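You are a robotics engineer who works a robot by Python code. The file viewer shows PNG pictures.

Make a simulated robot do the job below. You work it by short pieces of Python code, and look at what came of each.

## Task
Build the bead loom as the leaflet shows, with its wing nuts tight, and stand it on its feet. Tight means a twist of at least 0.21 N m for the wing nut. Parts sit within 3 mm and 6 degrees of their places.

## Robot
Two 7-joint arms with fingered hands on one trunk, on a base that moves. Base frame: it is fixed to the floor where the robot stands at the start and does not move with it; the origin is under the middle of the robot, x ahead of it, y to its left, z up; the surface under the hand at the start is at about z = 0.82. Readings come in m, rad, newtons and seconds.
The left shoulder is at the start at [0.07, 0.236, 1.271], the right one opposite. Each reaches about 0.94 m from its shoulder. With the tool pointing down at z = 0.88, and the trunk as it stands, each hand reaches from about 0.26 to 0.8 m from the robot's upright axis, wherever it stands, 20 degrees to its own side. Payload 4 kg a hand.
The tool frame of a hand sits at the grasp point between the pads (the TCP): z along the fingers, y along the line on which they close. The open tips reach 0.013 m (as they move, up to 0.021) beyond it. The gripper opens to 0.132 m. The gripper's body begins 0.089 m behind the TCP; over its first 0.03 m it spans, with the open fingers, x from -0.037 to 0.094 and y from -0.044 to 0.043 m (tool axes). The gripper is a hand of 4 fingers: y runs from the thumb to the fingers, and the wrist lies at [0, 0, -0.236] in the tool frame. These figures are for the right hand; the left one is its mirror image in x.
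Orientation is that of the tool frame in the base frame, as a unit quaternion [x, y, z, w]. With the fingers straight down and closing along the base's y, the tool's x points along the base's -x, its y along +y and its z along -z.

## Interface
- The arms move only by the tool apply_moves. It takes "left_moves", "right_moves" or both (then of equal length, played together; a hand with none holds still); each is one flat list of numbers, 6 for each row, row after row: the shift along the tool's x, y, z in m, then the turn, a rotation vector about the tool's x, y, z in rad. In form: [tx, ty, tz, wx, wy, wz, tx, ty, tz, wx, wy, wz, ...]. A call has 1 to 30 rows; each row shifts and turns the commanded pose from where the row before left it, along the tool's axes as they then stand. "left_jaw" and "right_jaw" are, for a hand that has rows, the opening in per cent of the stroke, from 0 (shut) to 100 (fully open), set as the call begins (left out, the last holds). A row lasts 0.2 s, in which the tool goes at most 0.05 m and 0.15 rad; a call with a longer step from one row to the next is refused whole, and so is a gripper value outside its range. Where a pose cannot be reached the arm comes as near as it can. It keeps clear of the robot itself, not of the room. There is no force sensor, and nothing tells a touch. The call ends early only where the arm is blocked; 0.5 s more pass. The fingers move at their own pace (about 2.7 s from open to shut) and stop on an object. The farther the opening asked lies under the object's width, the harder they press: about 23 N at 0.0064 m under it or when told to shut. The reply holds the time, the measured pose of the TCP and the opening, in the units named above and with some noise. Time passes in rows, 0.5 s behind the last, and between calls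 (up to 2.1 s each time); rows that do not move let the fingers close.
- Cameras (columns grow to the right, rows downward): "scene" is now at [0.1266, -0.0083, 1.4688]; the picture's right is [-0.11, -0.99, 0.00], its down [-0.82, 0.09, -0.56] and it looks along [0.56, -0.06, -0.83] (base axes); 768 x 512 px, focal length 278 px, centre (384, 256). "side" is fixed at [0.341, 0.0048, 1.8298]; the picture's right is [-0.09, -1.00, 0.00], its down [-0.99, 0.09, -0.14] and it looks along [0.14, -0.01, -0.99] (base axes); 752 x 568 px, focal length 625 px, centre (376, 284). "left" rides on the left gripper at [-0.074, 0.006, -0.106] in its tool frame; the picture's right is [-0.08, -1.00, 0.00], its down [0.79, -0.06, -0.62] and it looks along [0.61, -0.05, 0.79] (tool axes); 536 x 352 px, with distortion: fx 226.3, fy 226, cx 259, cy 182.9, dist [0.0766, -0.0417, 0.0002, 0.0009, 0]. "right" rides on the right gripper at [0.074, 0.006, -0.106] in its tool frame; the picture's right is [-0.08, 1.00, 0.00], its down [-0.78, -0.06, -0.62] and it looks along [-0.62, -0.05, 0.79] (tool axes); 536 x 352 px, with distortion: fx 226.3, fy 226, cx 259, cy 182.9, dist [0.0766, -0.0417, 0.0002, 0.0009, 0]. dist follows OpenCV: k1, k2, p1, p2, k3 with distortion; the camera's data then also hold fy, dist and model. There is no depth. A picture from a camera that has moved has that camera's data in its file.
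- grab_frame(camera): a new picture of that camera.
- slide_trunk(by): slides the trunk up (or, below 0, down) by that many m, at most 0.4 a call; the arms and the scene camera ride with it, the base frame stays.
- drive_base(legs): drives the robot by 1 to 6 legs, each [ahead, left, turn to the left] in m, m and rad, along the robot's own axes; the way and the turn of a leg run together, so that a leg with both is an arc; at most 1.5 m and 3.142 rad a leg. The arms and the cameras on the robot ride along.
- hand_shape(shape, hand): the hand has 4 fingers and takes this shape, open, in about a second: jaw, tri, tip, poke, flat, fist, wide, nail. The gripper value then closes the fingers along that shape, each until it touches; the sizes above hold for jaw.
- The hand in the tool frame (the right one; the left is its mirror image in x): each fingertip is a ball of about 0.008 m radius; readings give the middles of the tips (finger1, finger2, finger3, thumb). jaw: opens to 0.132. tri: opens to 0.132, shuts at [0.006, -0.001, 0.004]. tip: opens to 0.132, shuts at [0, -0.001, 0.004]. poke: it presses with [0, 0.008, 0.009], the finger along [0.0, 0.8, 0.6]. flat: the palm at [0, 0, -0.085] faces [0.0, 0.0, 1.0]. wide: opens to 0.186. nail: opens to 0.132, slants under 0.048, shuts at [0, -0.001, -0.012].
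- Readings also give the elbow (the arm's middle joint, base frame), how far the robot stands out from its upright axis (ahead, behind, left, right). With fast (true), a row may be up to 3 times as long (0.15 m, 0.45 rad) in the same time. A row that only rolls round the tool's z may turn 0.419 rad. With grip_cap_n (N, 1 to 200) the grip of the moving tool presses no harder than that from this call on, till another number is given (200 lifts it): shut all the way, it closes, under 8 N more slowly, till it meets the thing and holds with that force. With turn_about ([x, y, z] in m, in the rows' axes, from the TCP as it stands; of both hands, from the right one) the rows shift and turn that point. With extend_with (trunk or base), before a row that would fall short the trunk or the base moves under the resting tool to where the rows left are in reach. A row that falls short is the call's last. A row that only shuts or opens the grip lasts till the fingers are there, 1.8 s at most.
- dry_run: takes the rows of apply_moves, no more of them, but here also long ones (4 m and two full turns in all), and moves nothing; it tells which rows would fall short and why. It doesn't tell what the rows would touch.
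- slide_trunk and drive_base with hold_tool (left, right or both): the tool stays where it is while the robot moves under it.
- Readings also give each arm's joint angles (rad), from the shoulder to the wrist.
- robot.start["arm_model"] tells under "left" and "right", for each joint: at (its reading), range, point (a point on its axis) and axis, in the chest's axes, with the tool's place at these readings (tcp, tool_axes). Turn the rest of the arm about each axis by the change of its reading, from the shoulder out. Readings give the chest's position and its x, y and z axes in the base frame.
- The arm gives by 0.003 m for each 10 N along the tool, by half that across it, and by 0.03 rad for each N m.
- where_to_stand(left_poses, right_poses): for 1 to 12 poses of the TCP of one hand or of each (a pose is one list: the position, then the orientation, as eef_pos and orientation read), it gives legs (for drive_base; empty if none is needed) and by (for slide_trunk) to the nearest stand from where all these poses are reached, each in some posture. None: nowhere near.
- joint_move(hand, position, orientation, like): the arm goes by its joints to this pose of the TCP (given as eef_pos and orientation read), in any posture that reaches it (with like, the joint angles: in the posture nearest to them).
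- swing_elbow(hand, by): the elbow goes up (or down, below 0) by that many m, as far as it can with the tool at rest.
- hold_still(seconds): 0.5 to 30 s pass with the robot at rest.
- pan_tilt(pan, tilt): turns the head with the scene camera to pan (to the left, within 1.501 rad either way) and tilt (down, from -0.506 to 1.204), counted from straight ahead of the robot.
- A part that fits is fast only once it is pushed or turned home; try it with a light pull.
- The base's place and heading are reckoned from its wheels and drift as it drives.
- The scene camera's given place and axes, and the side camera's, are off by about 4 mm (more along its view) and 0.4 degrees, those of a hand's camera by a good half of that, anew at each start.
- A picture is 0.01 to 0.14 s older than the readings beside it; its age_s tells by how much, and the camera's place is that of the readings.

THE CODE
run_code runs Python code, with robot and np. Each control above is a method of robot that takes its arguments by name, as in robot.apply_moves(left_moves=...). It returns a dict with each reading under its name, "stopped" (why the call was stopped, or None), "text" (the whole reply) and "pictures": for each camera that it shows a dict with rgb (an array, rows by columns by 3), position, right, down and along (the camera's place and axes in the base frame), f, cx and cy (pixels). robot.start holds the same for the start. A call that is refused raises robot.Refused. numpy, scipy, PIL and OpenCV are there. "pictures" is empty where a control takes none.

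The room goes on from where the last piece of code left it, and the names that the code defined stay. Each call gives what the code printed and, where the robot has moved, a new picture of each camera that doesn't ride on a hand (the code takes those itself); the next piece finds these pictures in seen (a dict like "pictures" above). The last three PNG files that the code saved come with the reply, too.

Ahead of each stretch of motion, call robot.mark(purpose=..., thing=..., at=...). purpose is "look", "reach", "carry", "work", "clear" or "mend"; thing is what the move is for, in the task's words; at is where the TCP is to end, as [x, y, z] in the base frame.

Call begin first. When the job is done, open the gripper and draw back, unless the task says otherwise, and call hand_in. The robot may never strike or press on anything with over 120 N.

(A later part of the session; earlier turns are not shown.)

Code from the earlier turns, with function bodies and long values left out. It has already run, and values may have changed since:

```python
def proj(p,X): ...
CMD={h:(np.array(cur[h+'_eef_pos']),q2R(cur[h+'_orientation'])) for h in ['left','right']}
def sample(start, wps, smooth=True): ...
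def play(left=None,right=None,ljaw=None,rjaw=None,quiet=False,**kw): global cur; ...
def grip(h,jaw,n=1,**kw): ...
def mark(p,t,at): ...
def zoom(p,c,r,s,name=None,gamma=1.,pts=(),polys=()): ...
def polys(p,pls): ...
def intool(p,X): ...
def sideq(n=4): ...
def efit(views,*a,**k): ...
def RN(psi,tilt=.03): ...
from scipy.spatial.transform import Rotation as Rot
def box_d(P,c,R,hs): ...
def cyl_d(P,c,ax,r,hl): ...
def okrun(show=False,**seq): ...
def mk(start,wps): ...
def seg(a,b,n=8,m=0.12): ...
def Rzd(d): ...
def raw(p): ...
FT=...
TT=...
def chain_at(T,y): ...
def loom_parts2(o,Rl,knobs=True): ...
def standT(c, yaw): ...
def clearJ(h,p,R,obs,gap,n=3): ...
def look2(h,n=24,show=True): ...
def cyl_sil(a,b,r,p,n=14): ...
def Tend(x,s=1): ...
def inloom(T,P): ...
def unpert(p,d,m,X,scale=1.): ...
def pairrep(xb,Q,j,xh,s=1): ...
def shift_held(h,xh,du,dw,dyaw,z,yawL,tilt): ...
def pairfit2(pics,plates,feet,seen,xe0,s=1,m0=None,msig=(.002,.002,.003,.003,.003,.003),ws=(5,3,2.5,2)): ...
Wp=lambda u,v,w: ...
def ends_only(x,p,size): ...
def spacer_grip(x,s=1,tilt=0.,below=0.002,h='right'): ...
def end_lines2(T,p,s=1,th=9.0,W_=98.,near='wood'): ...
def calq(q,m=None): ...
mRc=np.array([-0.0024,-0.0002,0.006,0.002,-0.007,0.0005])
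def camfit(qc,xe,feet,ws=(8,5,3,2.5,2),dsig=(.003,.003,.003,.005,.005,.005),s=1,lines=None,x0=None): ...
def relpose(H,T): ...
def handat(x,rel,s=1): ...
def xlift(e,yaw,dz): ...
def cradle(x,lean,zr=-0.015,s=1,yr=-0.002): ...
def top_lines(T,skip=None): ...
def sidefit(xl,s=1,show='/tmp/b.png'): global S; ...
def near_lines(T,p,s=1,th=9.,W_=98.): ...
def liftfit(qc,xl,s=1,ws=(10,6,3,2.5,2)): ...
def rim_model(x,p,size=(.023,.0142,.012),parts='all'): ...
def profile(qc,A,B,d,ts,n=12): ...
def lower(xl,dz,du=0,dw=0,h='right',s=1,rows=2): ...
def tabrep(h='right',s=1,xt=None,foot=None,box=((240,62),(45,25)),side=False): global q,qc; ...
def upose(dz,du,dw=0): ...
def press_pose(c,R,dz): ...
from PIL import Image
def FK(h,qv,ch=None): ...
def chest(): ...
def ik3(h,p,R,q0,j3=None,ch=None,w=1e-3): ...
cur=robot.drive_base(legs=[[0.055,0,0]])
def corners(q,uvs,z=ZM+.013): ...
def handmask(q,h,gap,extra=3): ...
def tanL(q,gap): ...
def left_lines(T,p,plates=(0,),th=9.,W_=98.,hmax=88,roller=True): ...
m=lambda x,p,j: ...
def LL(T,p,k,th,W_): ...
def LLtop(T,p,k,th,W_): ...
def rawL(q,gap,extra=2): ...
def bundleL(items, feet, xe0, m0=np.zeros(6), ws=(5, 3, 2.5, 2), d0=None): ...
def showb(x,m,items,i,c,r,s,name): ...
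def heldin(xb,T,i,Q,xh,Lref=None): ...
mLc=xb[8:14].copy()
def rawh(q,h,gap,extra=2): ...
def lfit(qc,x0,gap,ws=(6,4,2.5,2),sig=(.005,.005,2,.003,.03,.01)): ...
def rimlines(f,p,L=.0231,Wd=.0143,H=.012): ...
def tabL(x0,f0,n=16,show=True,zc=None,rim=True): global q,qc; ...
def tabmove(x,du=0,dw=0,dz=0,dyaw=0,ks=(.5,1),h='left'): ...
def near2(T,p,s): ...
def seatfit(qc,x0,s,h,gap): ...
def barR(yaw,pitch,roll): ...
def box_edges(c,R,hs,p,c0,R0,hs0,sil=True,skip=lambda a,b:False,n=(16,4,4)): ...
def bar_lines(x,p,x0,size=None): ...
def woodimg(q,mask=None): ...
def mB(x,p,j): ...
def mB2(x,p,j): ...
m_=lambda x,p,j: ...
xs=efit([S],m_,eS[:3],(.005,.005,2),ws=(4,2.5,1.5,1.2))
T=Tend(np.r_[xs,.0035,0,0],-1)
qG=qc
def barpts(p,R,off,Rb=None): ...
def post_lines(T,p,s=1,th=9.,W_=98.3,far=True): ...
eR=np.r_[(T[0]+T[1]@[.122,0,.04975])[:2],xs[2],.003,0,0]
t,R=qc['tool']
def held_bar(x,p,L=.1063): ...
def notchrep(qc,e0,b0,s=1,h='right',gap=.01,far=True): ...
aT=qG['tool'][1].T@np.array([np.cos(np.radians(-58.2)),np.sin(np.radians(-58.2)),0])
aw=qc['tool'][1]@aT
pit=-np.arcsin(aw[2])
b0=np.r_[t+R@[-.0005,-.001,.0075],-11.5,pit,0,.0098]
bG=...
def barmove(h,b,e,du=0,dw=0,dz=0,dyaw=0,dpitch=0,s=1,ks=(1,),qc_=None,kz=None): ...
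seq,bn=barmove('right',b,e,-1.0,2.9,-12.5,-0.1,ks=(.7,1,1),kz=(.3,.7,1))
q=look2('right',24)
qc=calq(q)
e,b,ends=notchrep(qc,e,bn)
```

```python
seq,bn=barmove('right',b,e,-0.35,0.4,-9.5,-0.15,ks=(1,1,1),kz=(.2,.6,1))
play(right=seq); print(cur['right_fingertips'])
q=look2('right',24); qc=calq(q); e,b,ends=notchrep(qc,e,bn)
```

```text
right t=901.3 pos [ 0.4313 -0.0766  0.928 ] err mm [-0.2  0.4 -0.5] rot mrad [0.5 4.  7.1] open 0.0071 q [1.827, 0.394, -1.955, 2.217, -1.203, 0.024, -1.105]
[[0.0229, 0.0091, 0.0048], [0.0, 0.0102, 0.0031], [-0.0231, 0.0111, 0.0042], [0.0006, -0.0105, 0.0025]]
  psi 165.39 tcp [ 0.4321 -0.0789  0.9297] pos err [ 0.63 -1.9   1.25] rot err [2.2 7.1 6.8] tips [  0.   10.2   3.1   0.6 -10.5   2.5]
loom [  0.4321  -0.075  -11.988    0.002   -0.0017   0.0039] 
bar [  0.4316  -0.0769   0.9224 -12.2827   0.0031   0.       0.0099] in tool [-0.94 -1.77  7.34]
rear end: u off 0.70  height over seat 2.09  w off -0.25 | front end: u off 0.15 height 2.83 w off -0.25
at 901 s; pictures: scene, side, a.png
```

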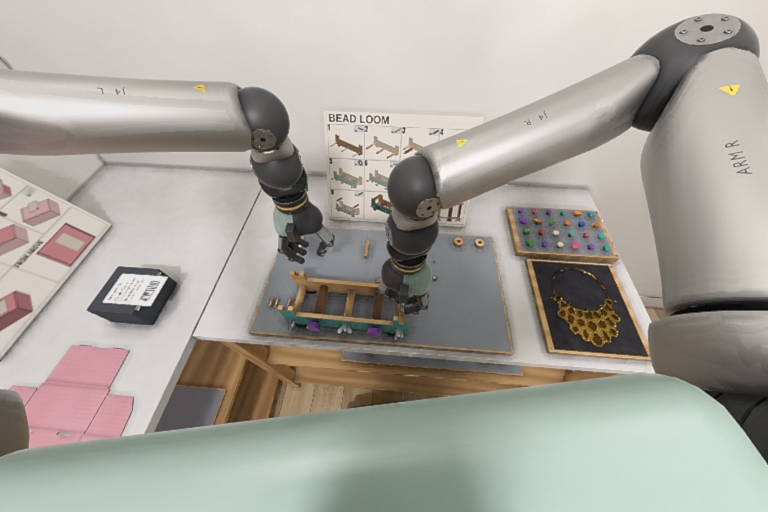

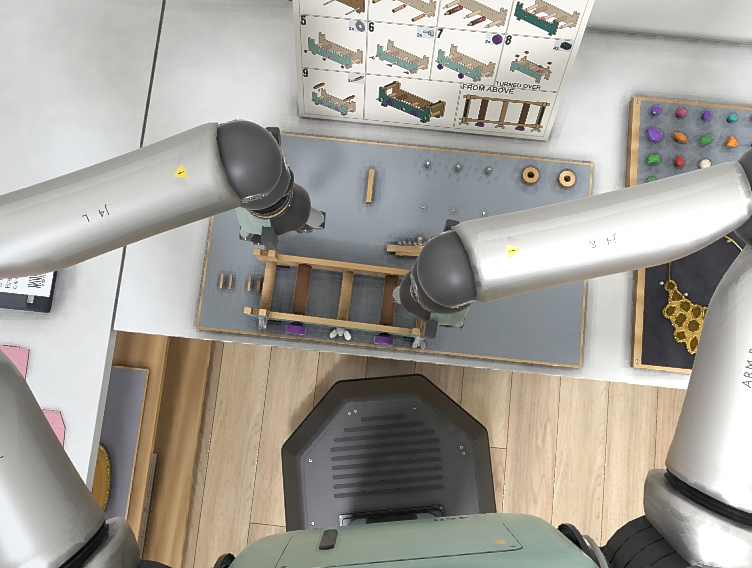

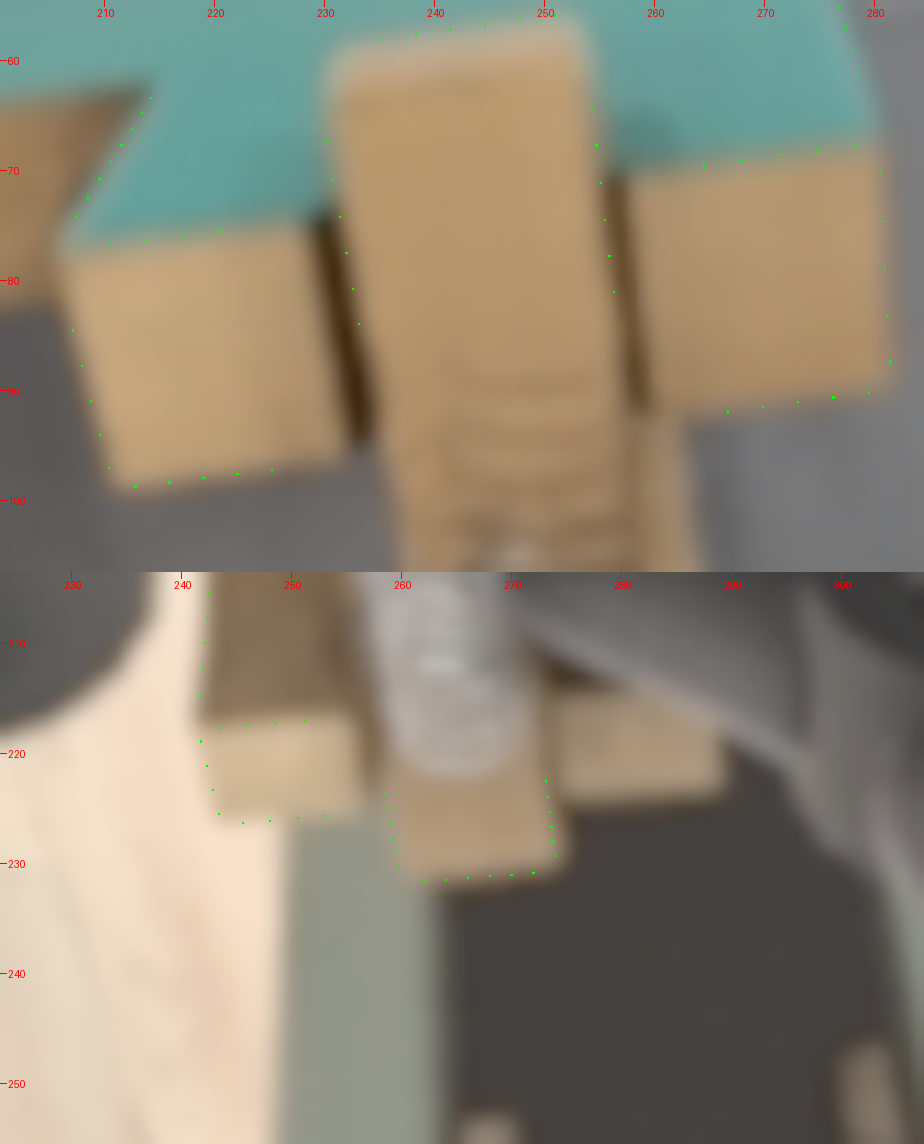

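```python
p,R=CMD['right']; pIn=p.copy()
mark('work','press the spring bar home',p-[0,0,.009])
play(right=[(p-[0,0,.002],R),(p-[0,0,.005],R),(p-[0,0,.009],R),(p-[0,0,.009],R)],grip_cap_n=22); print(cur['right_fingertips'])
q=look2('right',24); qc=calq(q); bn=b.copy(); bn[2]-=.0024; e,b,ends=notchrep(qc,e,bn)
```

```text
right t=902.6 pos [ 0.4306 -0.0767  0.9204] err mm [-0.9  0.3  0.9] rot mrad [0.5 4.  7.1] open 0.0049 q [1.81, 0.387, -1.965, 2.208, -1.197, 0.005, -1.108]
[[0.0229, 0.0081, 0.005], [-0.0005, 0.009, 0.0039], [-0.0231, 0.0111, 0.0042], [0.0002, -0.0091, 0.002]]
  psi 165.24 tcp [ 0.4326 -0.0774  0.9196] pos err [ 1.08 -0.41  0.08] rot err [0.3 5.3 4.1] tips [-0.5  9.   3.9  0.2 -9.1  2. ]
loom [  0.4333  -0.0741 -12.1074   0.0002  -0.0021   0.0055] 
bar [  0.4322  -0.0759   0.918  -12.5233   0.0031   0.       0.0105] in tool [-0.72 -1.36  1.59]
rear end: u off 0.83  height over seat -0.62  w off 0.28 | front end: u off 0.06 height 0.29 w off 0.27
at 903 s; pictures: scene, side, a.png
```

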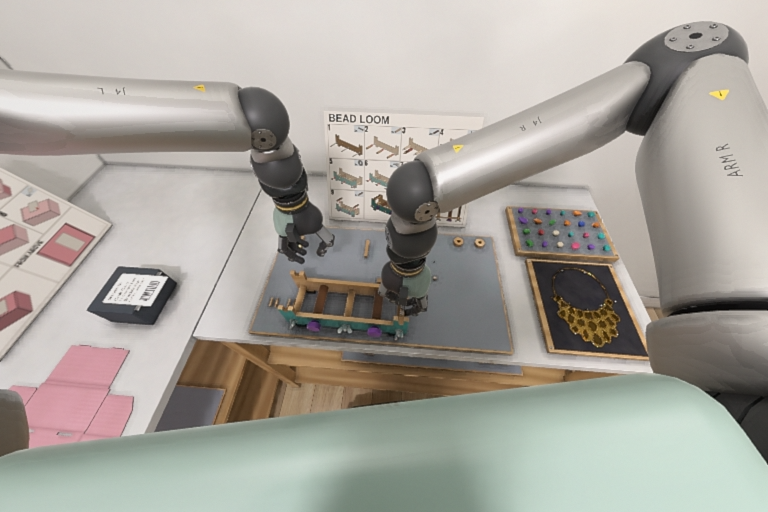

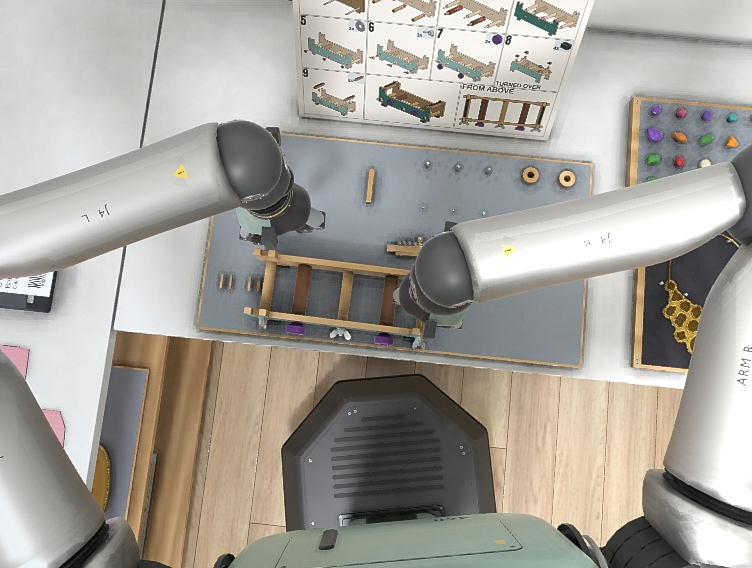

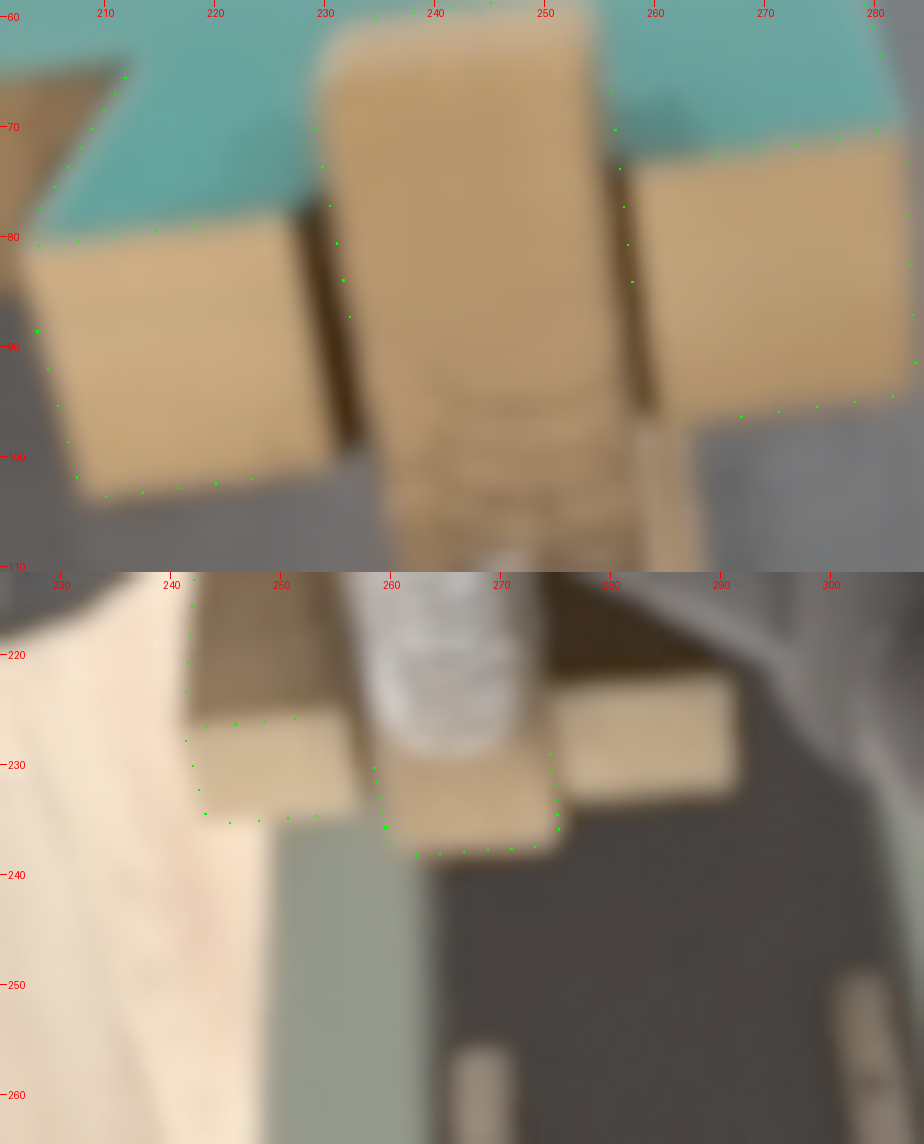

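```python
errR=np.array([0.0006,-0.0010,0])      # mean camera pose minus command here
T=Tend(np.r_[e[:3],.0035,0,0],1); cN=T[0]+T[1]@np.array([.1236,.055,.0499])-[0.0011,-0.0004,0]; print(cN)
eRc=np.r_[e[:2]-[0.0011,-0.0004],e[2],.0035,0,0]; obsL=loom_parts2(*Tend(eRc,1))
def barobs(c,yaw,roll=0):
    R=barR(yaw,0,roll); c=np.array(c)
    return [('beam',lambda P:box_d(P,c,R,np.array([.0532,.005,.005]))),('belly',lambda P:box_d(P,c-R[:,2]*.008,R,np.array([.0393,.0048,.003]))),('spring',lambda P:cyl_d(P,c+R[:,2]*.0085,R[:,0],.0035,.036))]
BO=barobs(cN,e[2])
p,R=CMD['right']; Rq=RN(90+e[2],0); pq=cN+[0,0,0.005+0.0129]-Rq@np.array([0,-0.0009,0])
seq=mk(CMD['right'],[(p+[0,0,.02],None,.01),(p+[0,0,.036],None,.012)])
seq2=mk(seq[-1],[(pq+[0,0,.014],Rq,.02,.14),(pq+[0,0,.004],None,.006)])
print([clearJ('right',p_,R_,obsL+BO,.024,1)[0][:2] for p_,R_ in seq]); print([clearJ('right',p_,R_,obsL+BO,g,1)[0][:2] for (p_,R_),g in zip(seq2,np.minimum(.024+np.arange(30)*.008,.077))]); assert okrun(right=seq+seq2)
mark('clear','let go of the spring bar',seq[-1][0])
grip('right',0.024,1,grip_cap_n=8); print(cur['right_fingertips'])
play(right=seq)
mark('reach','both ends of the spring bar, to press it',pq)
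play(right=seq2,rjaw=0.077); print(cur['right_fingertips'])
q=look2('right',16); qc=calq(q)
zoom(qc,(259,165),(130,90),4,'/tmp/a.png',gamma=.7,pts=proj(qc,[cN+T[1][:,2]*k+[0,0,.005] for k in (-.0475,.0475,-.053,.053)]))
```

```text
[ 0.4317 -0.0752  0.9215]
[(6.4, 'beam'), (8.7, 'spring'), (12.2, 'spring'), (16.1, 'spring'), (17.2, 'spring')]
[(14.7, 'spring'), (14.5, 'spring'), (14.0, 'spring'), (13.0, 'spring'), (12.3, 'spring'), (12.3, 'spring'), (13.4, 'spring'), (14.7, 'spring'), (13.7, 'spring'), (11.7, 'spring'), (10.1, 'spring'), (7.1, 'spring'), (4.7, 'spring'), (4.2, 'spring')]
right t=903.9 pos [ 0.4306 -0.0769  0.9199] err mm [-0.9  0.1  0.4] rot mrad [0.5 4.  7.1] open 0.0244 q [1.808, 0.387, -1.965, 2.208, -1.196, 0.003, -1.11]
[[0.0228, 0.0192, 0.0053], [-0.0004, 0.0186, 0.0042], [-0.0224, 0.0202, 0.0056], [-0.0003, -0.0211, 0.003]]
right t=905.2 pos [ 0.4318 -0.0775  0.9553] err mm [ 0.3 -0.5 -0.2] rot mrad [ 1.7 -2.2 -3. ] open 0.0248 q [1.874, 0.408, -1.908, 2.246, -1.234, 0.082, -1.072]
right t=908.4 pos [ 0.4311 -0.0747  0.9446] err mm [0.2 0.3 1.2] rot mrad [1.9 4.1 3.1] open 0.0755 q [1.892, 0.384, -1.965, 2.234, -1.175, 0.075, 0.445]
[[0.0232, 0.0462, 0.0052], [0.0001, 0.0456, 0.0054], [-0.0237, 0.0466, 0.0049], [-0.0002, -0.0481, 0.0034]]
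  psi 77.97 tcp [ 0.4313 -0.0749  0.945 ] pos err [0.41 0.12 1.64] rot err [2.5 7.2 1.4] tips [  0.1  45.6   5.4  -0.2 -48.1   3.4]
at 908 s; pictures: scene, side, a.png
```

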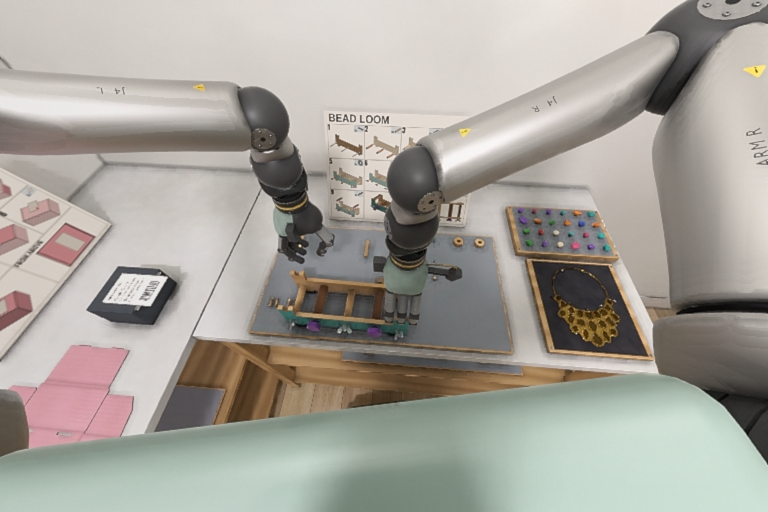

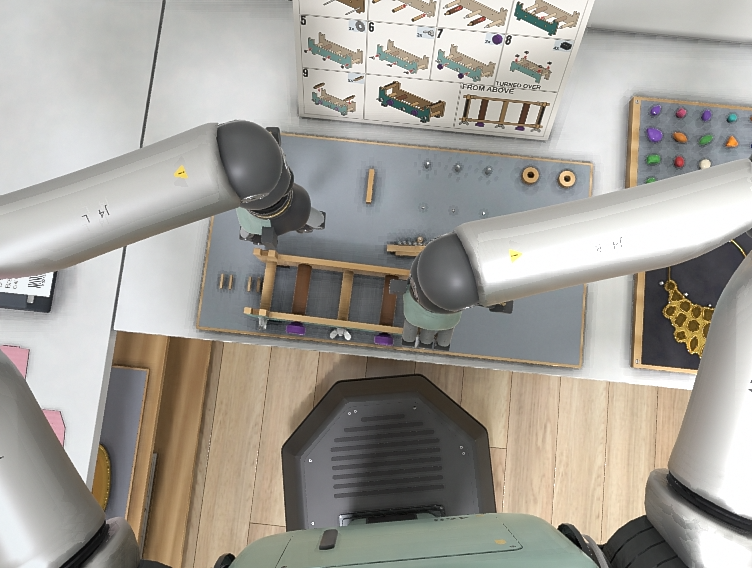

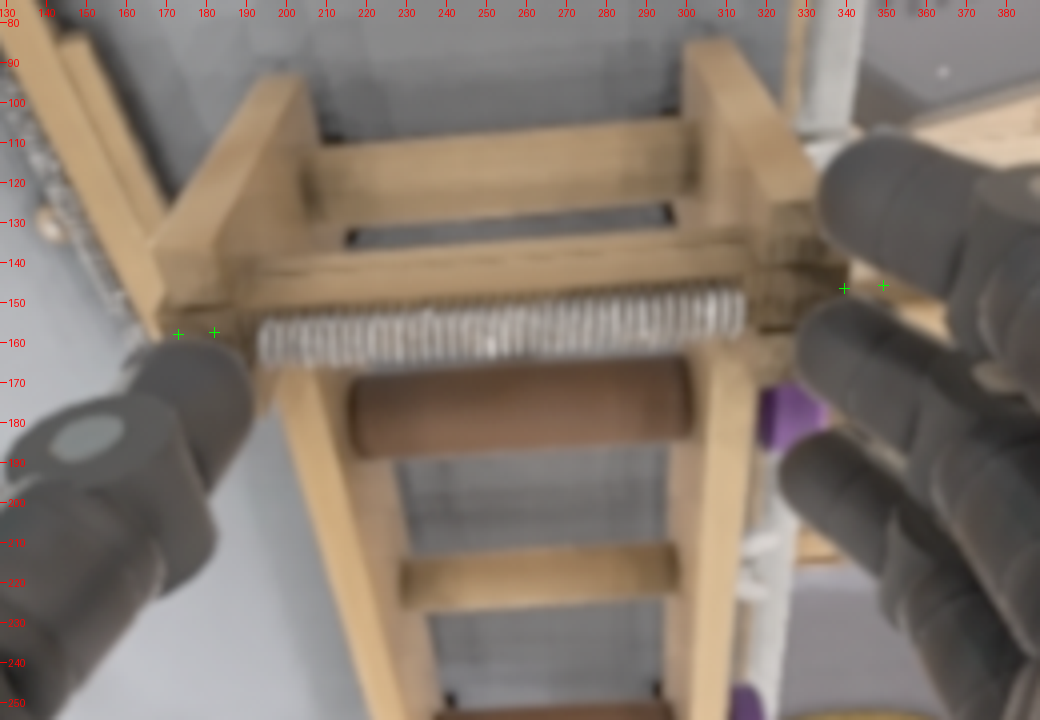

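```python
print(mRc*1e3,mLc*1e3)
t,R=q['tool']; print(proj(qc,t+q['tips']@R.T),proj(q,t+q['tips']@R.T))
def end3(T,p,s=1,th=9.,W_=98.3):
    o,R=T; W=lambda u,v,w:o+R@np.array([s*u,v,w+.75])*1e-3; out=cyl_sil(W(122,0,14),W(122,0,84),.008,p,24)
    for w in (0,W_): out.append(seg(W(139.5,-17,w),W(139.5,50,w),16))
    for w in (th,W_-th): out.append(seg(W(139.5,-17,w),W(139.5,-2,w),6))
    for w0,w1 in ((0,th),(W_-th,W_)): out+=[seg(W(139.5,-18,w0),W(139.5,-18,w1),4,.2)]
    return out
m=lambda x,p,j:end3(Tend(np.r_[x[:4],0,x[4]],1),p)
ee=efit([woodimg(qc,handmask(qc,'right',.076))],m,np.r_[.435,-.0745,-12,.002,0],(.005,.005,1,.002,.004),ws=(8,5,3,2.5,2))
Te=Tend(np.r_[ee[:4],0,ee[4]],1); cc=Te[0]+Te[1]@np.array([.1236,.060,.0499]); print(cc,intool(qc,cc)*1e3)
zoom(qc,(259,140),(110,60),5,'/tmp/a.png',gamma=.7,pts=list(proj(qc,[cc+Te[1][:,2]*k for k in (-.0475,.0475,-.053,.053)]))+list(proj(qc,t+q['tips']@R.T)),polys=polys(qc,m(ee,qc,0)))
```

```text
[-2.4 -0.2  6.   2.  -7.   0.5] [-0.4941 -0.1915  0.302  -4.4069  3.557   0.4229]
[[353.4261 118.5236]
 [344.1639 159.1647]
 [339.9786 192.5027]
 [175.4079 172.4559]] [[347.6911 120.1407]
 [339.6111 158.7076]
 [336.1112 190.7724]
 [178.9647 171.4726]]
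efit [  0.4374  -0.0725 -11.9962   0.0022   0.0043] sd [  0.08   0.07 122.21   0.2    3.26] rms px 0.48
[ 0.4367 -0.074   0.9252] [-1.9914 -5.2569 19.8409]
at 908 s; pictures: a.png
```

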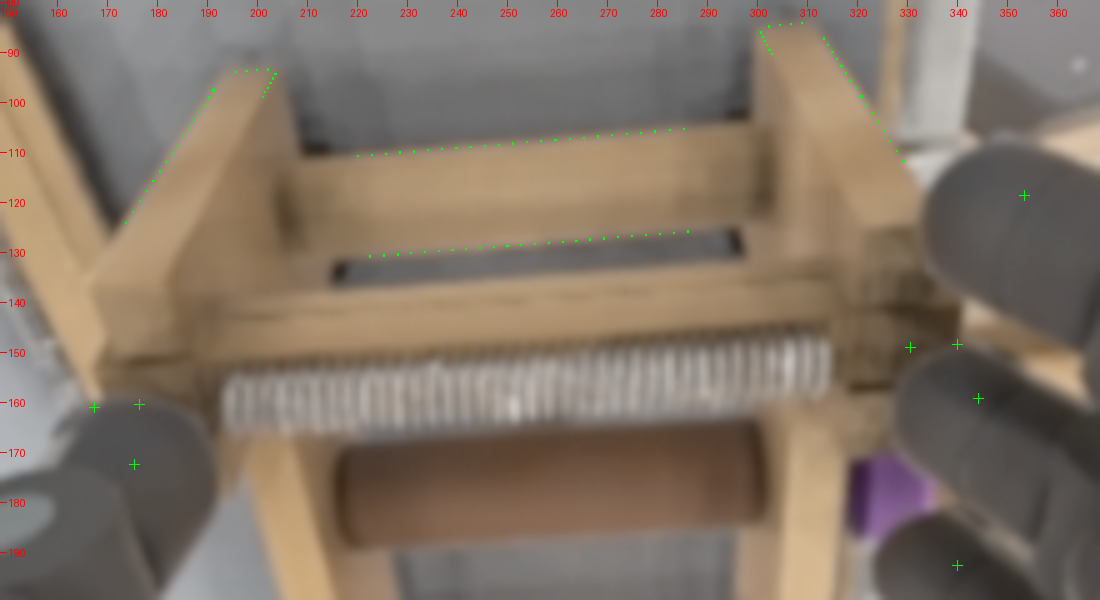

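```python
print(sidefit(np.r_[xs,.0035,0,0],-1,show=None) if False else efit([sideq(6)],lambda x,p,j:top_lines(Tend(np.r_[x,.0035,0,0],-1),skip=1),xs,(.005,.005,2),ws=(4,2.5,1.5,1.2)),xs)
p,R=CMD['right']; pq=p+R@np.array([0,-0.0036,0]); pq[2]=0.9390
mark('work','press the spring bar home',pq-[0,0,.016])
play(right=[(pq+[0,0,.002],R),(pq-[0,0,.003],R),(pq-[0,0,.009],R)],grip_cap_n=200); print(cur['right_fingertips'])
q=look2('right',16); qc=calq(q)
zoom(qc,(259,150),(110,60),5,'/tmp/a.png',gamma=.7)
```

```text
efit [  0.4851   0.1645 -11.804 ] sd [ 0.11  0.15 51.66] rms px 0.26
[  0.4851   0.1645 -11.804 ] [  0.4855   0.1633 -11.9476]
right t=909.3 pos [ 0.434  -0.0766  0.9378] err mm [-0.4 -0.8  7.8] rot mrad [ 5.9 15.   3.1] open 0.0755 q [1.873, 0.386, -1.976, 2.206, -1.169, 0.072, 0.412]
[[0.0232, 0.0462, 0.0052], [0.0005, 0.0465, 0.0042], [-0.0237, 0.0466, 0.0049], [-0.0002, -0.0481, 0.0034]]
  psi 78.12 tcp [ 0.4332 -0.0756  0.9384] pos err [-1.18  0.15  8.41] rot err [ 4.6 16.5  4. ] tips [  0.5  46.5   4.2  -0.2 -48.1   3.4]
at 909 s; pictures: scene, side, a.png
```

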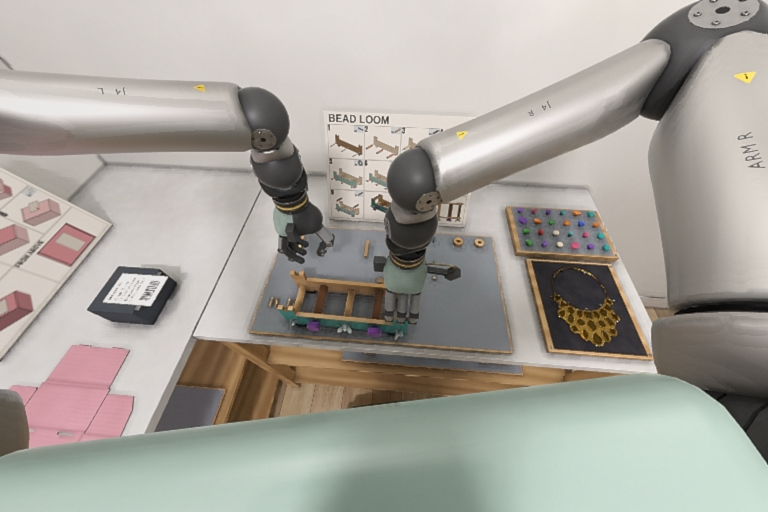

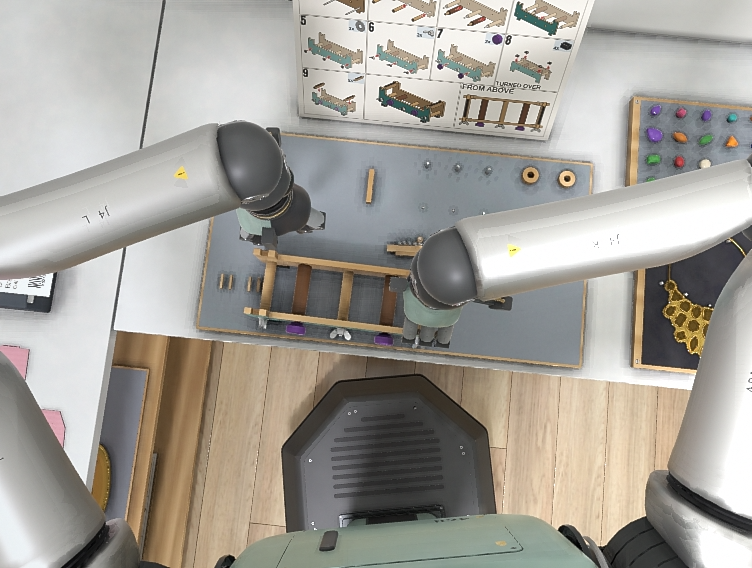

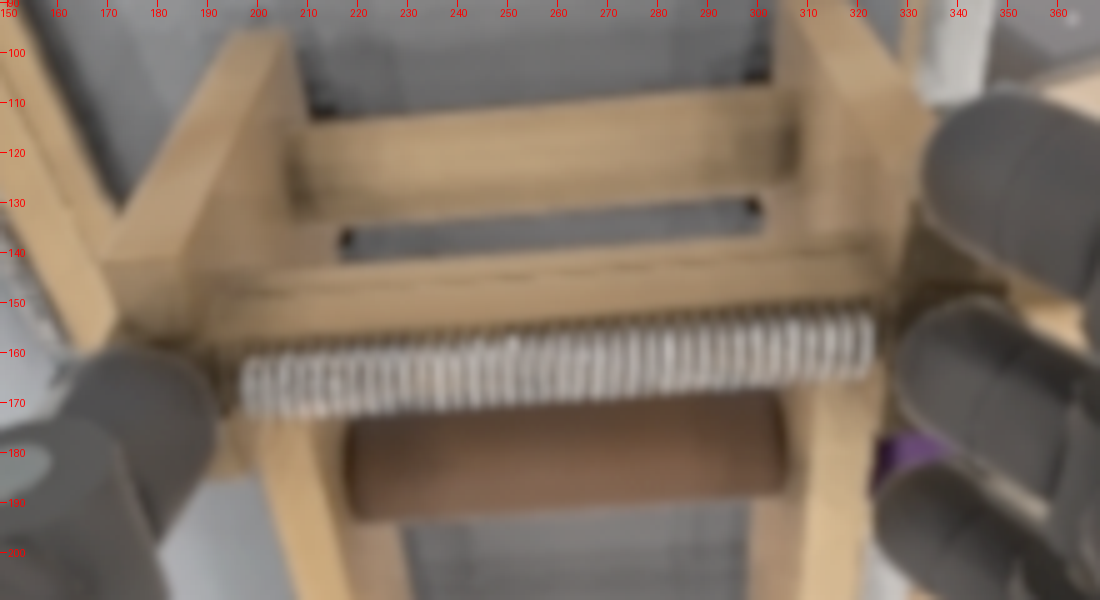

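```python
play(right=[(pq-[0,0,.013],R),(pq-[0,0,.017],R),(pq-[0,0,.017],R)]); print(cur['right_fingertips'])
q=look2('right',16); qc=calq(q); qPr=qc
zoom(qc,(259,150),(110,60),5,'/tmp/a.png',gamma=.7)
BO=barobs(cN+[0.0028,-0.0006,0],e[2]); eRc2=eRc+[0.0028,-0.0006,0,0,0,0]; obsL=loom_parts2(*Tend(eRc2,1))
for g in (.102,.106,.116):
    print(g,clearJ('right',np.r_[pq[:2],0.9215+0.0045+0.001],R,obsL+BO,g,4))
print(chain_at(FT,60),chain_at(TT,62))
```

```text
right t=910.1 pos [ 0.4349 -0.0758  0.9362] err mm [ 0.5  0.  14.2] rot mrad [10.5 18.8  5.9] open 0.0767 q [1.868, 0.391, -1.977, 2.197, -1.168, 0.075, 0.398]
[[0.0232, 0.0462, 0.0052], [-0.0007, 0.0465, 0.0042], [-0.0237, 0.0466, 0.0049], [-0.0002, -0.0481, 0.0034]]
  psi 78.24 tcp [ 0.4351 -0.0771  0.937 ] pos err [ 0.72 -1.33 15.01] rot err [ 5.4 19.8  6.1] tips [ -0.7  46.5   4.2  -0.2 -48.1   3.4]
0.102 [(-2.9, 'beam', 'f2.0'), (0.2, 'teal post', 'f2.0'), (1.5, 'wood post', 'th.0'), (12.3, 'belly', 'f2.0')]
0.106 [(-1.0, 'beam', 'f2.0'), (2.0, 'teal post', 'f2.0'), (3.3, 'wood post', 'th.0'), (14.3, 'belly', 'f2.0')]
0.116 [(3.5, 'beam', 'f2.0'), (6.5, 'teal post', 'f2.0'), (7.8, 'wood post', 'th.0'), (18.8, 'spring', 'f2.0')]
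[[ 60.       4.2625]
 [ 59.25   -20.375 ]
 [ 54.125  -50.125 ]
 [ 24.     -92.    ]] [[-62.       3.9045]
 [-60.1364 -20.0455]
 [-64.5    -51.0909]
 [-30.     -92.    ]]
at 910 s; pictures: scene, side, a.png
```

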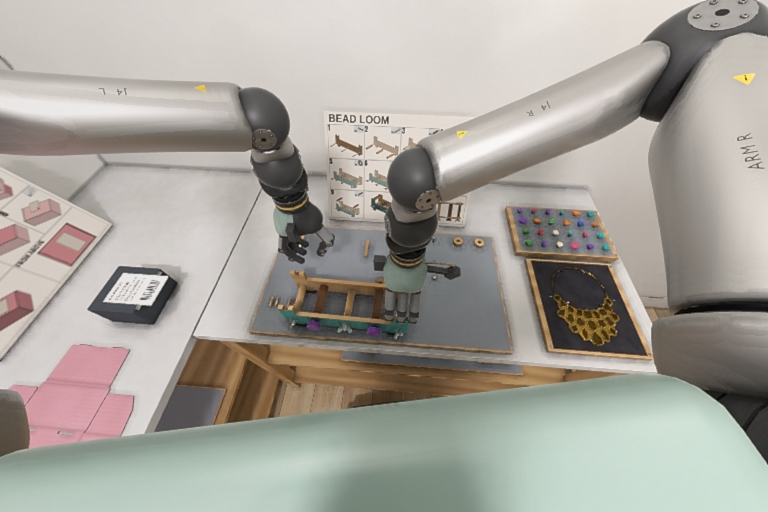

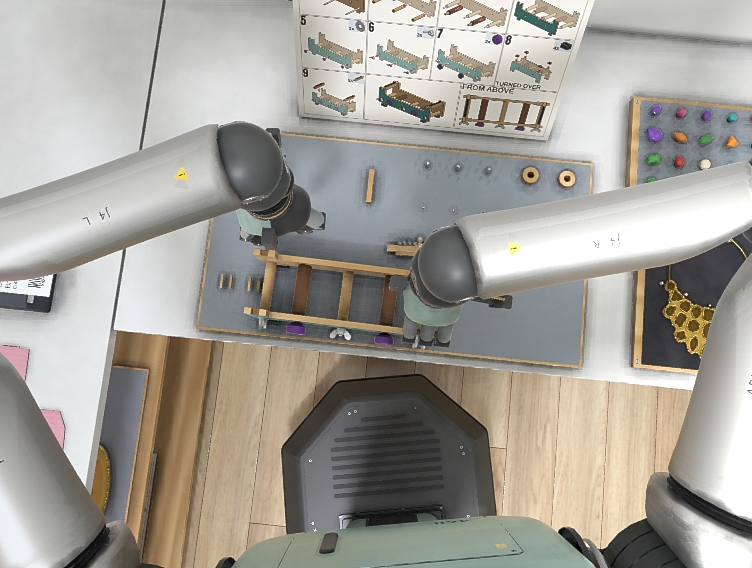

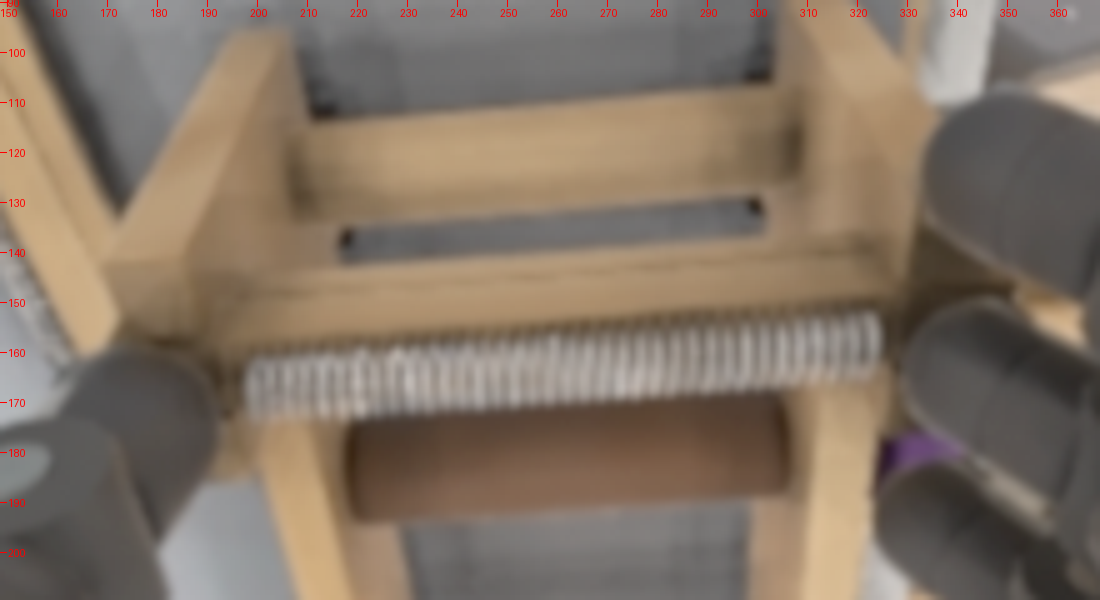

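```python
play(right=[(pq-[0,0,.006],R),(pq+[0,0,.003],R)])
pe=np.r_[pq[:2],0.9262]
mark('reach','ends of the spring bar, for the light pull',pe)
grip('right',0.119,1,grip_cap_n=8); print(cur['right_fingertips'])
play(right=sample(CMD['right'],[(pe,None,.008)],False)); print(cur['right_fingertips'])
q=look2('right',8); qc=calq(q); zoom(qc,(259,165),(130,60),4,'/tmp/a.png',gamma=.7)
```

```text
right t=911.0 pos [ 0.4323 -0.0765  0.9435] err mm [-2.1 -0.7  1.5] rot mrad [0.9 8.4 4.4] open 0.0785 q [1.883, 0.389, -1.963, 2.224, -1.182, 0.073, 0.429]
right t=912.3 pos [ 0.4326 -0.0767  0.9436] err mm [-1.8 -0.9  1.6] rot mrad [0.6 5.6 1.6] open 0.1195 q [1.883, 0.387, -1.963, 2.224, -1.182, 0.07, 0.431]
[[0.0226, 0.0682, 0.0054], [0.0007, 0.0672, 0.0055], [-0.0231, 0.0679, 0.0055], [-0.0008, -0.0701, 0.0042]]
right t=913.2 pos [ 0.434  -0.0768  0.9257] err mm [-0.4 -1.  -0.5] rot mrad [0.6 5.6 1.6] open 0.1196 q [1.848, 0.38, -1.984, 2.208, -1.171, 0.031, 0.419]
[[0.0226, 0.0682, 0.0054], [0.0007, 0.0672, 0.0055], [-0.0231, 0.0679, 0.0055], [-0.0008, -0.0701, 0.0042]]
  psi 78.09 tcp [ 0.4337 -0.0774  0.9268] pos err [-0.68 -1.56  0.63] rot err [0.8 6.5 3.5] tips [  0.7  67.2   5.5  -0.8 -70.1   4.2]
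at 913 s; pictures: scene, side, a.png
```

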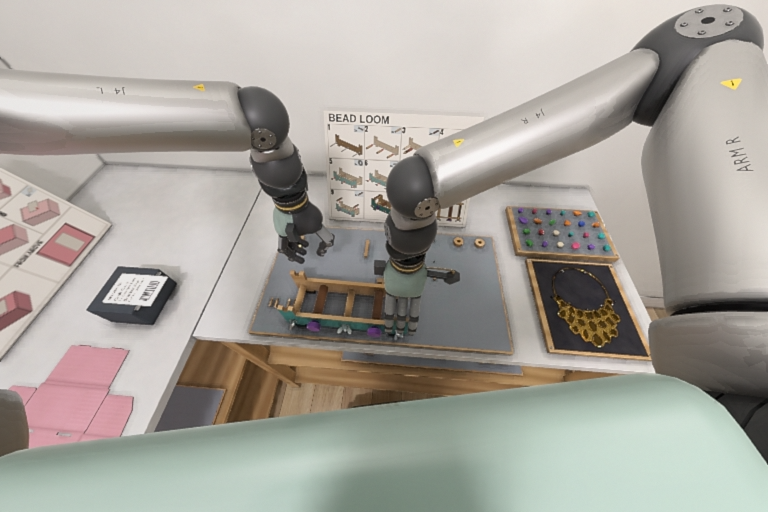

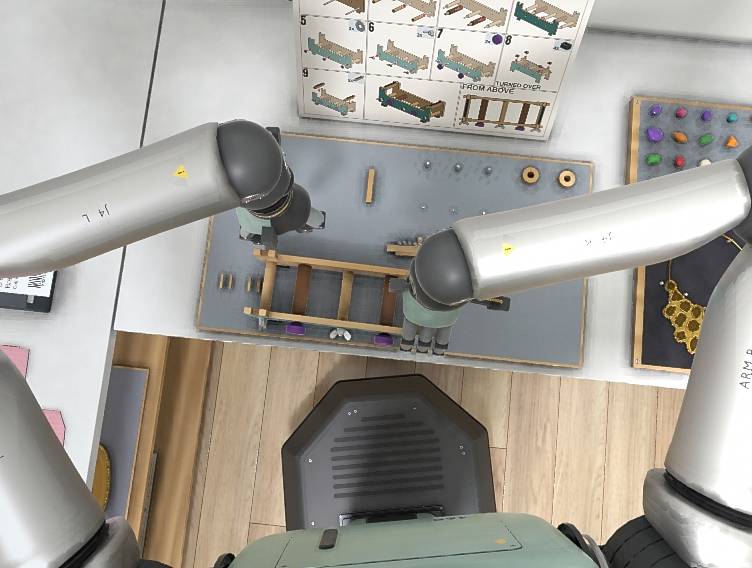

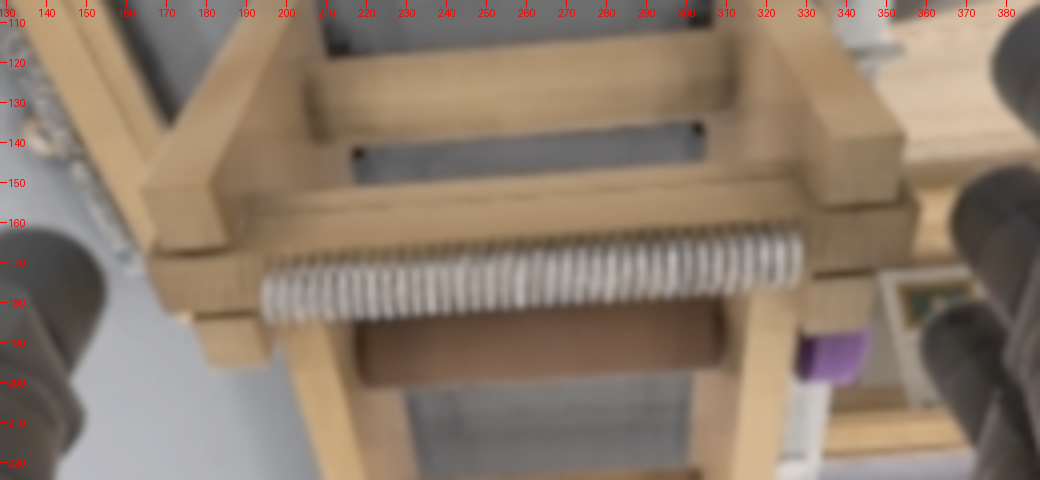

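```python
mark('work','light pull on the spring bar',pe+[0,0,.005])
grip('right',0.101,1,grip_cap_n=8); print(cur['right_fingertips'])
qa=look2('right',12); qWa=look2('left',12)
play(right=[(pe+[0,0,.002],R),(pe+[0,0.0008,.005],R)]); print(cur['right_fingertips'])
qb=look2('right',12); qWb=look2('left',12)
a=zoom(qa,(259,150),(130,55),4,gamma=.7); b=zoom(qb,(259,150),(130,55),4,gamma=.7)
im=Image.new('RGB',(1040,880)); im.paste(a,(0,0)); im.paste(b,(0,440)); im.save('/tmp/a.png')
a=zoom(qWa,(470,185),(65,55),5,gamma=.7); b=zoom(qWb,(470,185),(65,55),5,gamma=.7)
im=Image.new('RGB',(1300,550)); im.paste(a,(0,0)); im.paste(b,(650,0)); im.save('/tmp/b.png')
```

```text
right t=914.9 pos [ 0.4341 -0.077   0.9258] err mm [-0.3 -1.2 -0.4] rot mrad [0.6 5.6 1.6] open 0.0966 q [1.848, 0.38, -1.984, 2.21, -1.171, 0.031, 0.419]
[[0.0226, 0.0533, 0.0069], [-0.0001, 0.0582, 0.0048], [-0.0225, 0.0521, 0.0059], [-0.0002, -0.058, 0.0043]]
  psi 78.09 tcp [ 0.4338 -0.0775  0.9268] pos err [-0.63 -1.75  0.65] rot err [0.9 6.  3.5] tips [ -0.1  58.2   4.8  -0.2 -58.    4.3]
  psi 351.81 tcp [0.555  0.1172 0.9662] pos err [-0.01  2.24  1.2 ] rot err [-3.   6.2 -3.4] tips [  0.1  18.2   4.8  -0.1 -19.9   4.4]
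right t=915.8 pos [ 0.4331 -0.0751  0.9333] err mm [-1.3 -0.1  2.1] rot mrad [3.1 2.5 5.9] open 0.094 q [1.861, 0.38, -1.974, 2.211, -1.176, 0.047, 0.422]
[[0.0226, 0.0533, 0.0069], [0.0005, 0.0565, 0.0053], [-0.0223, 0.0536, 0.0046], [0.0002, -0.0601, 0.0019]]
  psi 78.06 tcp [ 0.4339 -0.0755  0.9343] pos err [-0.48 -0.45  3.14] rot err [3.9 4.  3. ] tips [  0.5  56.5   5.3   0.2 -60.1   1.9]
  psi 351.78 tcp [0.5546 0.116  0.966 ] pos err [-0.41  0.99  1.  ] rot err [-2.8  6.2 -3.8] tips [  0.1  18.2   4.8  -0.1 -19.9   4.4]
at 916 s; pictures: scene, side, a.png, b.png
```

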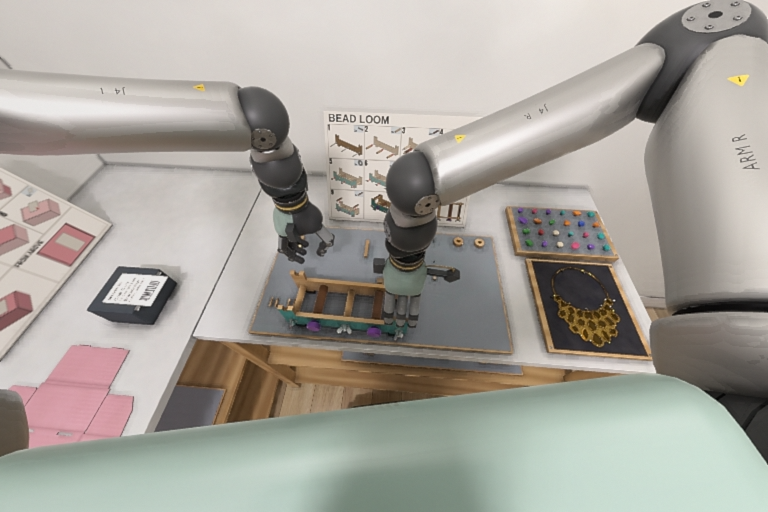

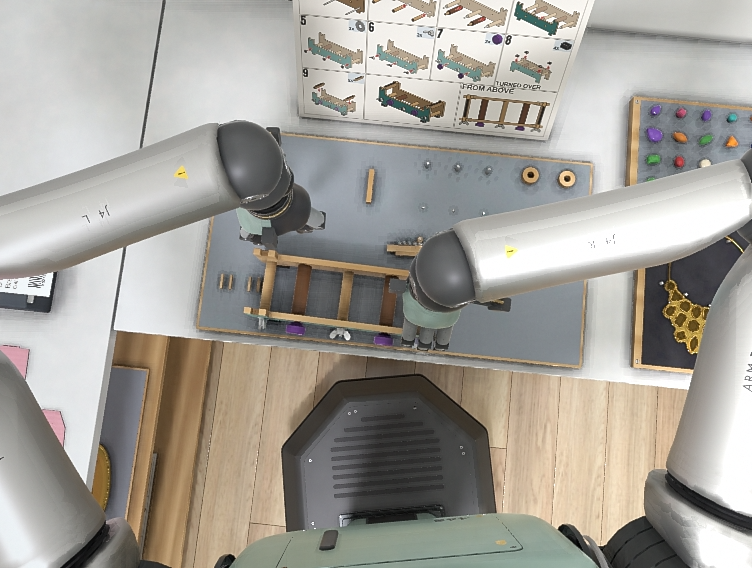

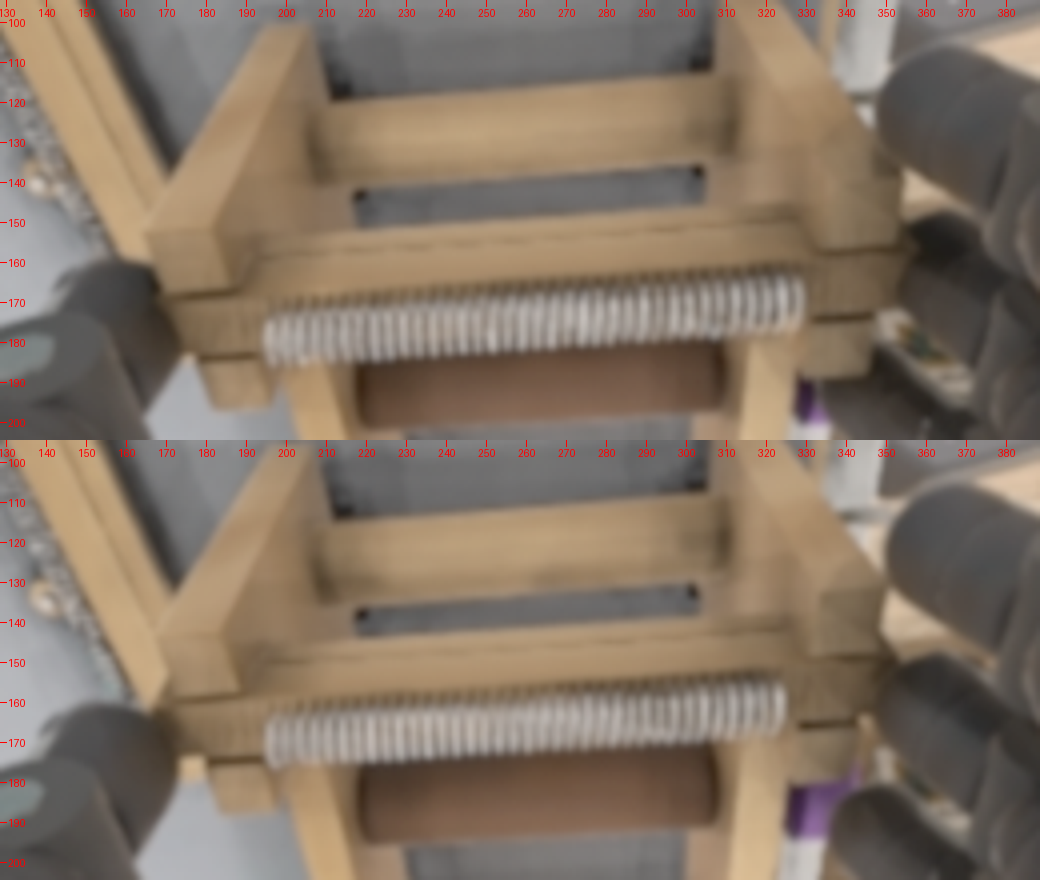

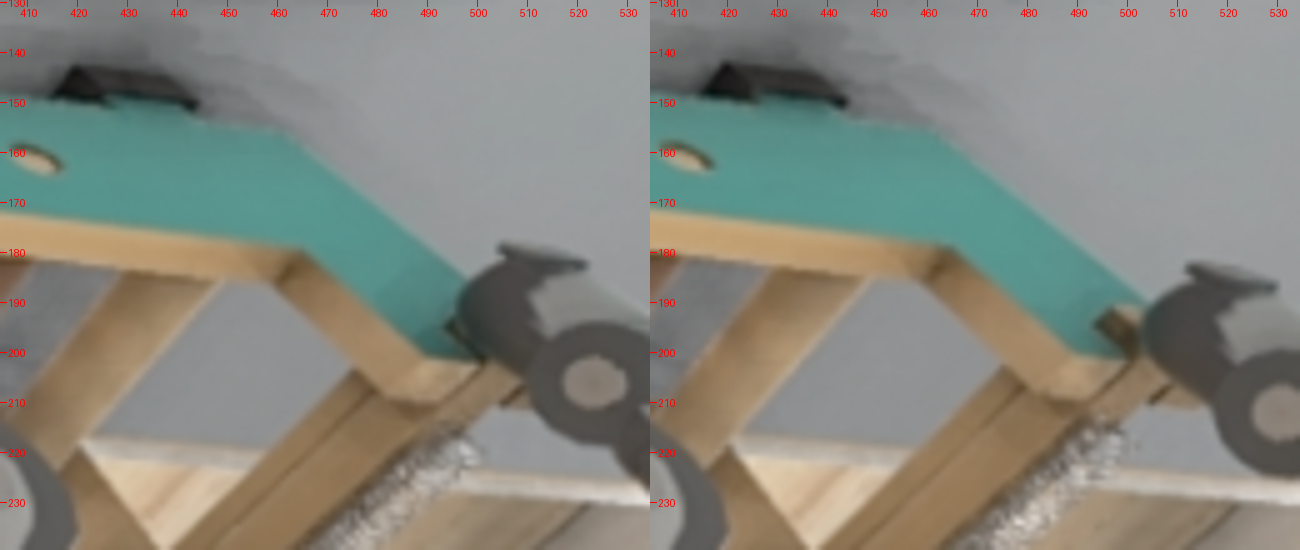

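```python
p,R=CMD['right']; rest=(np.array([0.45,-0.27,0.99]),RN(90,0))
seq=mk(CMD['right'],[(p+[0,0,.004],None,.002),(p+[0,0,.03],None,.013),(p+[0,-0.05,.05],None,.03),(rest[0],rest[1],.04)])
print([clearJ('right',p_,R_,obsL+BO,.118,1)[0][:2] for p_,R_ in seq]); assert okrun(right=seq)
mark('clear','let go of the spring bar',rest[0])
play(right=seq,rjaw=0.119); print(cur['right_fingertips'])
qR=look2('right',16); qW=look2('left',16); S=sideq(12)
a=zoom(qW,(470,200),(65,75),5,gamma=.7); b=zoom(S,(425,305),(36,42),9,gamma=.8)
im=Image.new('RGB',(1300,756)); im.paste(a,(0,0)); im.paste(b,(650,0)); im.save('/tmp/b.png')
Image.fromarray(qR['rgb']).resize((1072,704),Image.BICUBIC).save('/tmp/a.png')
```

```text
[(5.9, 'beam'), (7.2, 'beam'), (14.2, 'beam'), (24.5, 'beam'), (33.4, 'beam'), (42.6, 'teal post'), (62.6, 'teal post'), (93.4, 'teal post'), (128.8, 'teal post'), (158.6, 'teal post'), (166.2, 'teal post')]
right t=918.9 pos [ 0.4504 -0.2709  0.9896] err mm [ 0.4 -0.9 -0.4] rot mrad [4.2 4.2 2.8] open 0.1206 q [2.124, 1.002, -2.112, 2.323, -1.325, 0.168, -0.311]
[[0.0222, 0.0681, 0.0056], [-0.0001, 0.0684, 0.0053], [-0.0232, 0.0668, 0.0049], [-0.0004, -0.0695, 0.0044]]
  psi 90.05 tcp [ 0.4505 -0.2701  0.9898] pos err [ 0.49 -0.05 -0.25] rot err [3.7 4.7 0.8] tips [ -0.1  68.4   5.3  -0.4 -69.5   4.4]
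  psi 351.77 tcp [0.5552 0.1155 0.9642] pos err [ 0.17  0.54 -0.81] rot err [-1.5  4.6 -4. ] tips [  0.1  18.2   4.8  -0.1 -19.9   4.4]
at 919 s; pictures: scene, side, b.png, a.png
```

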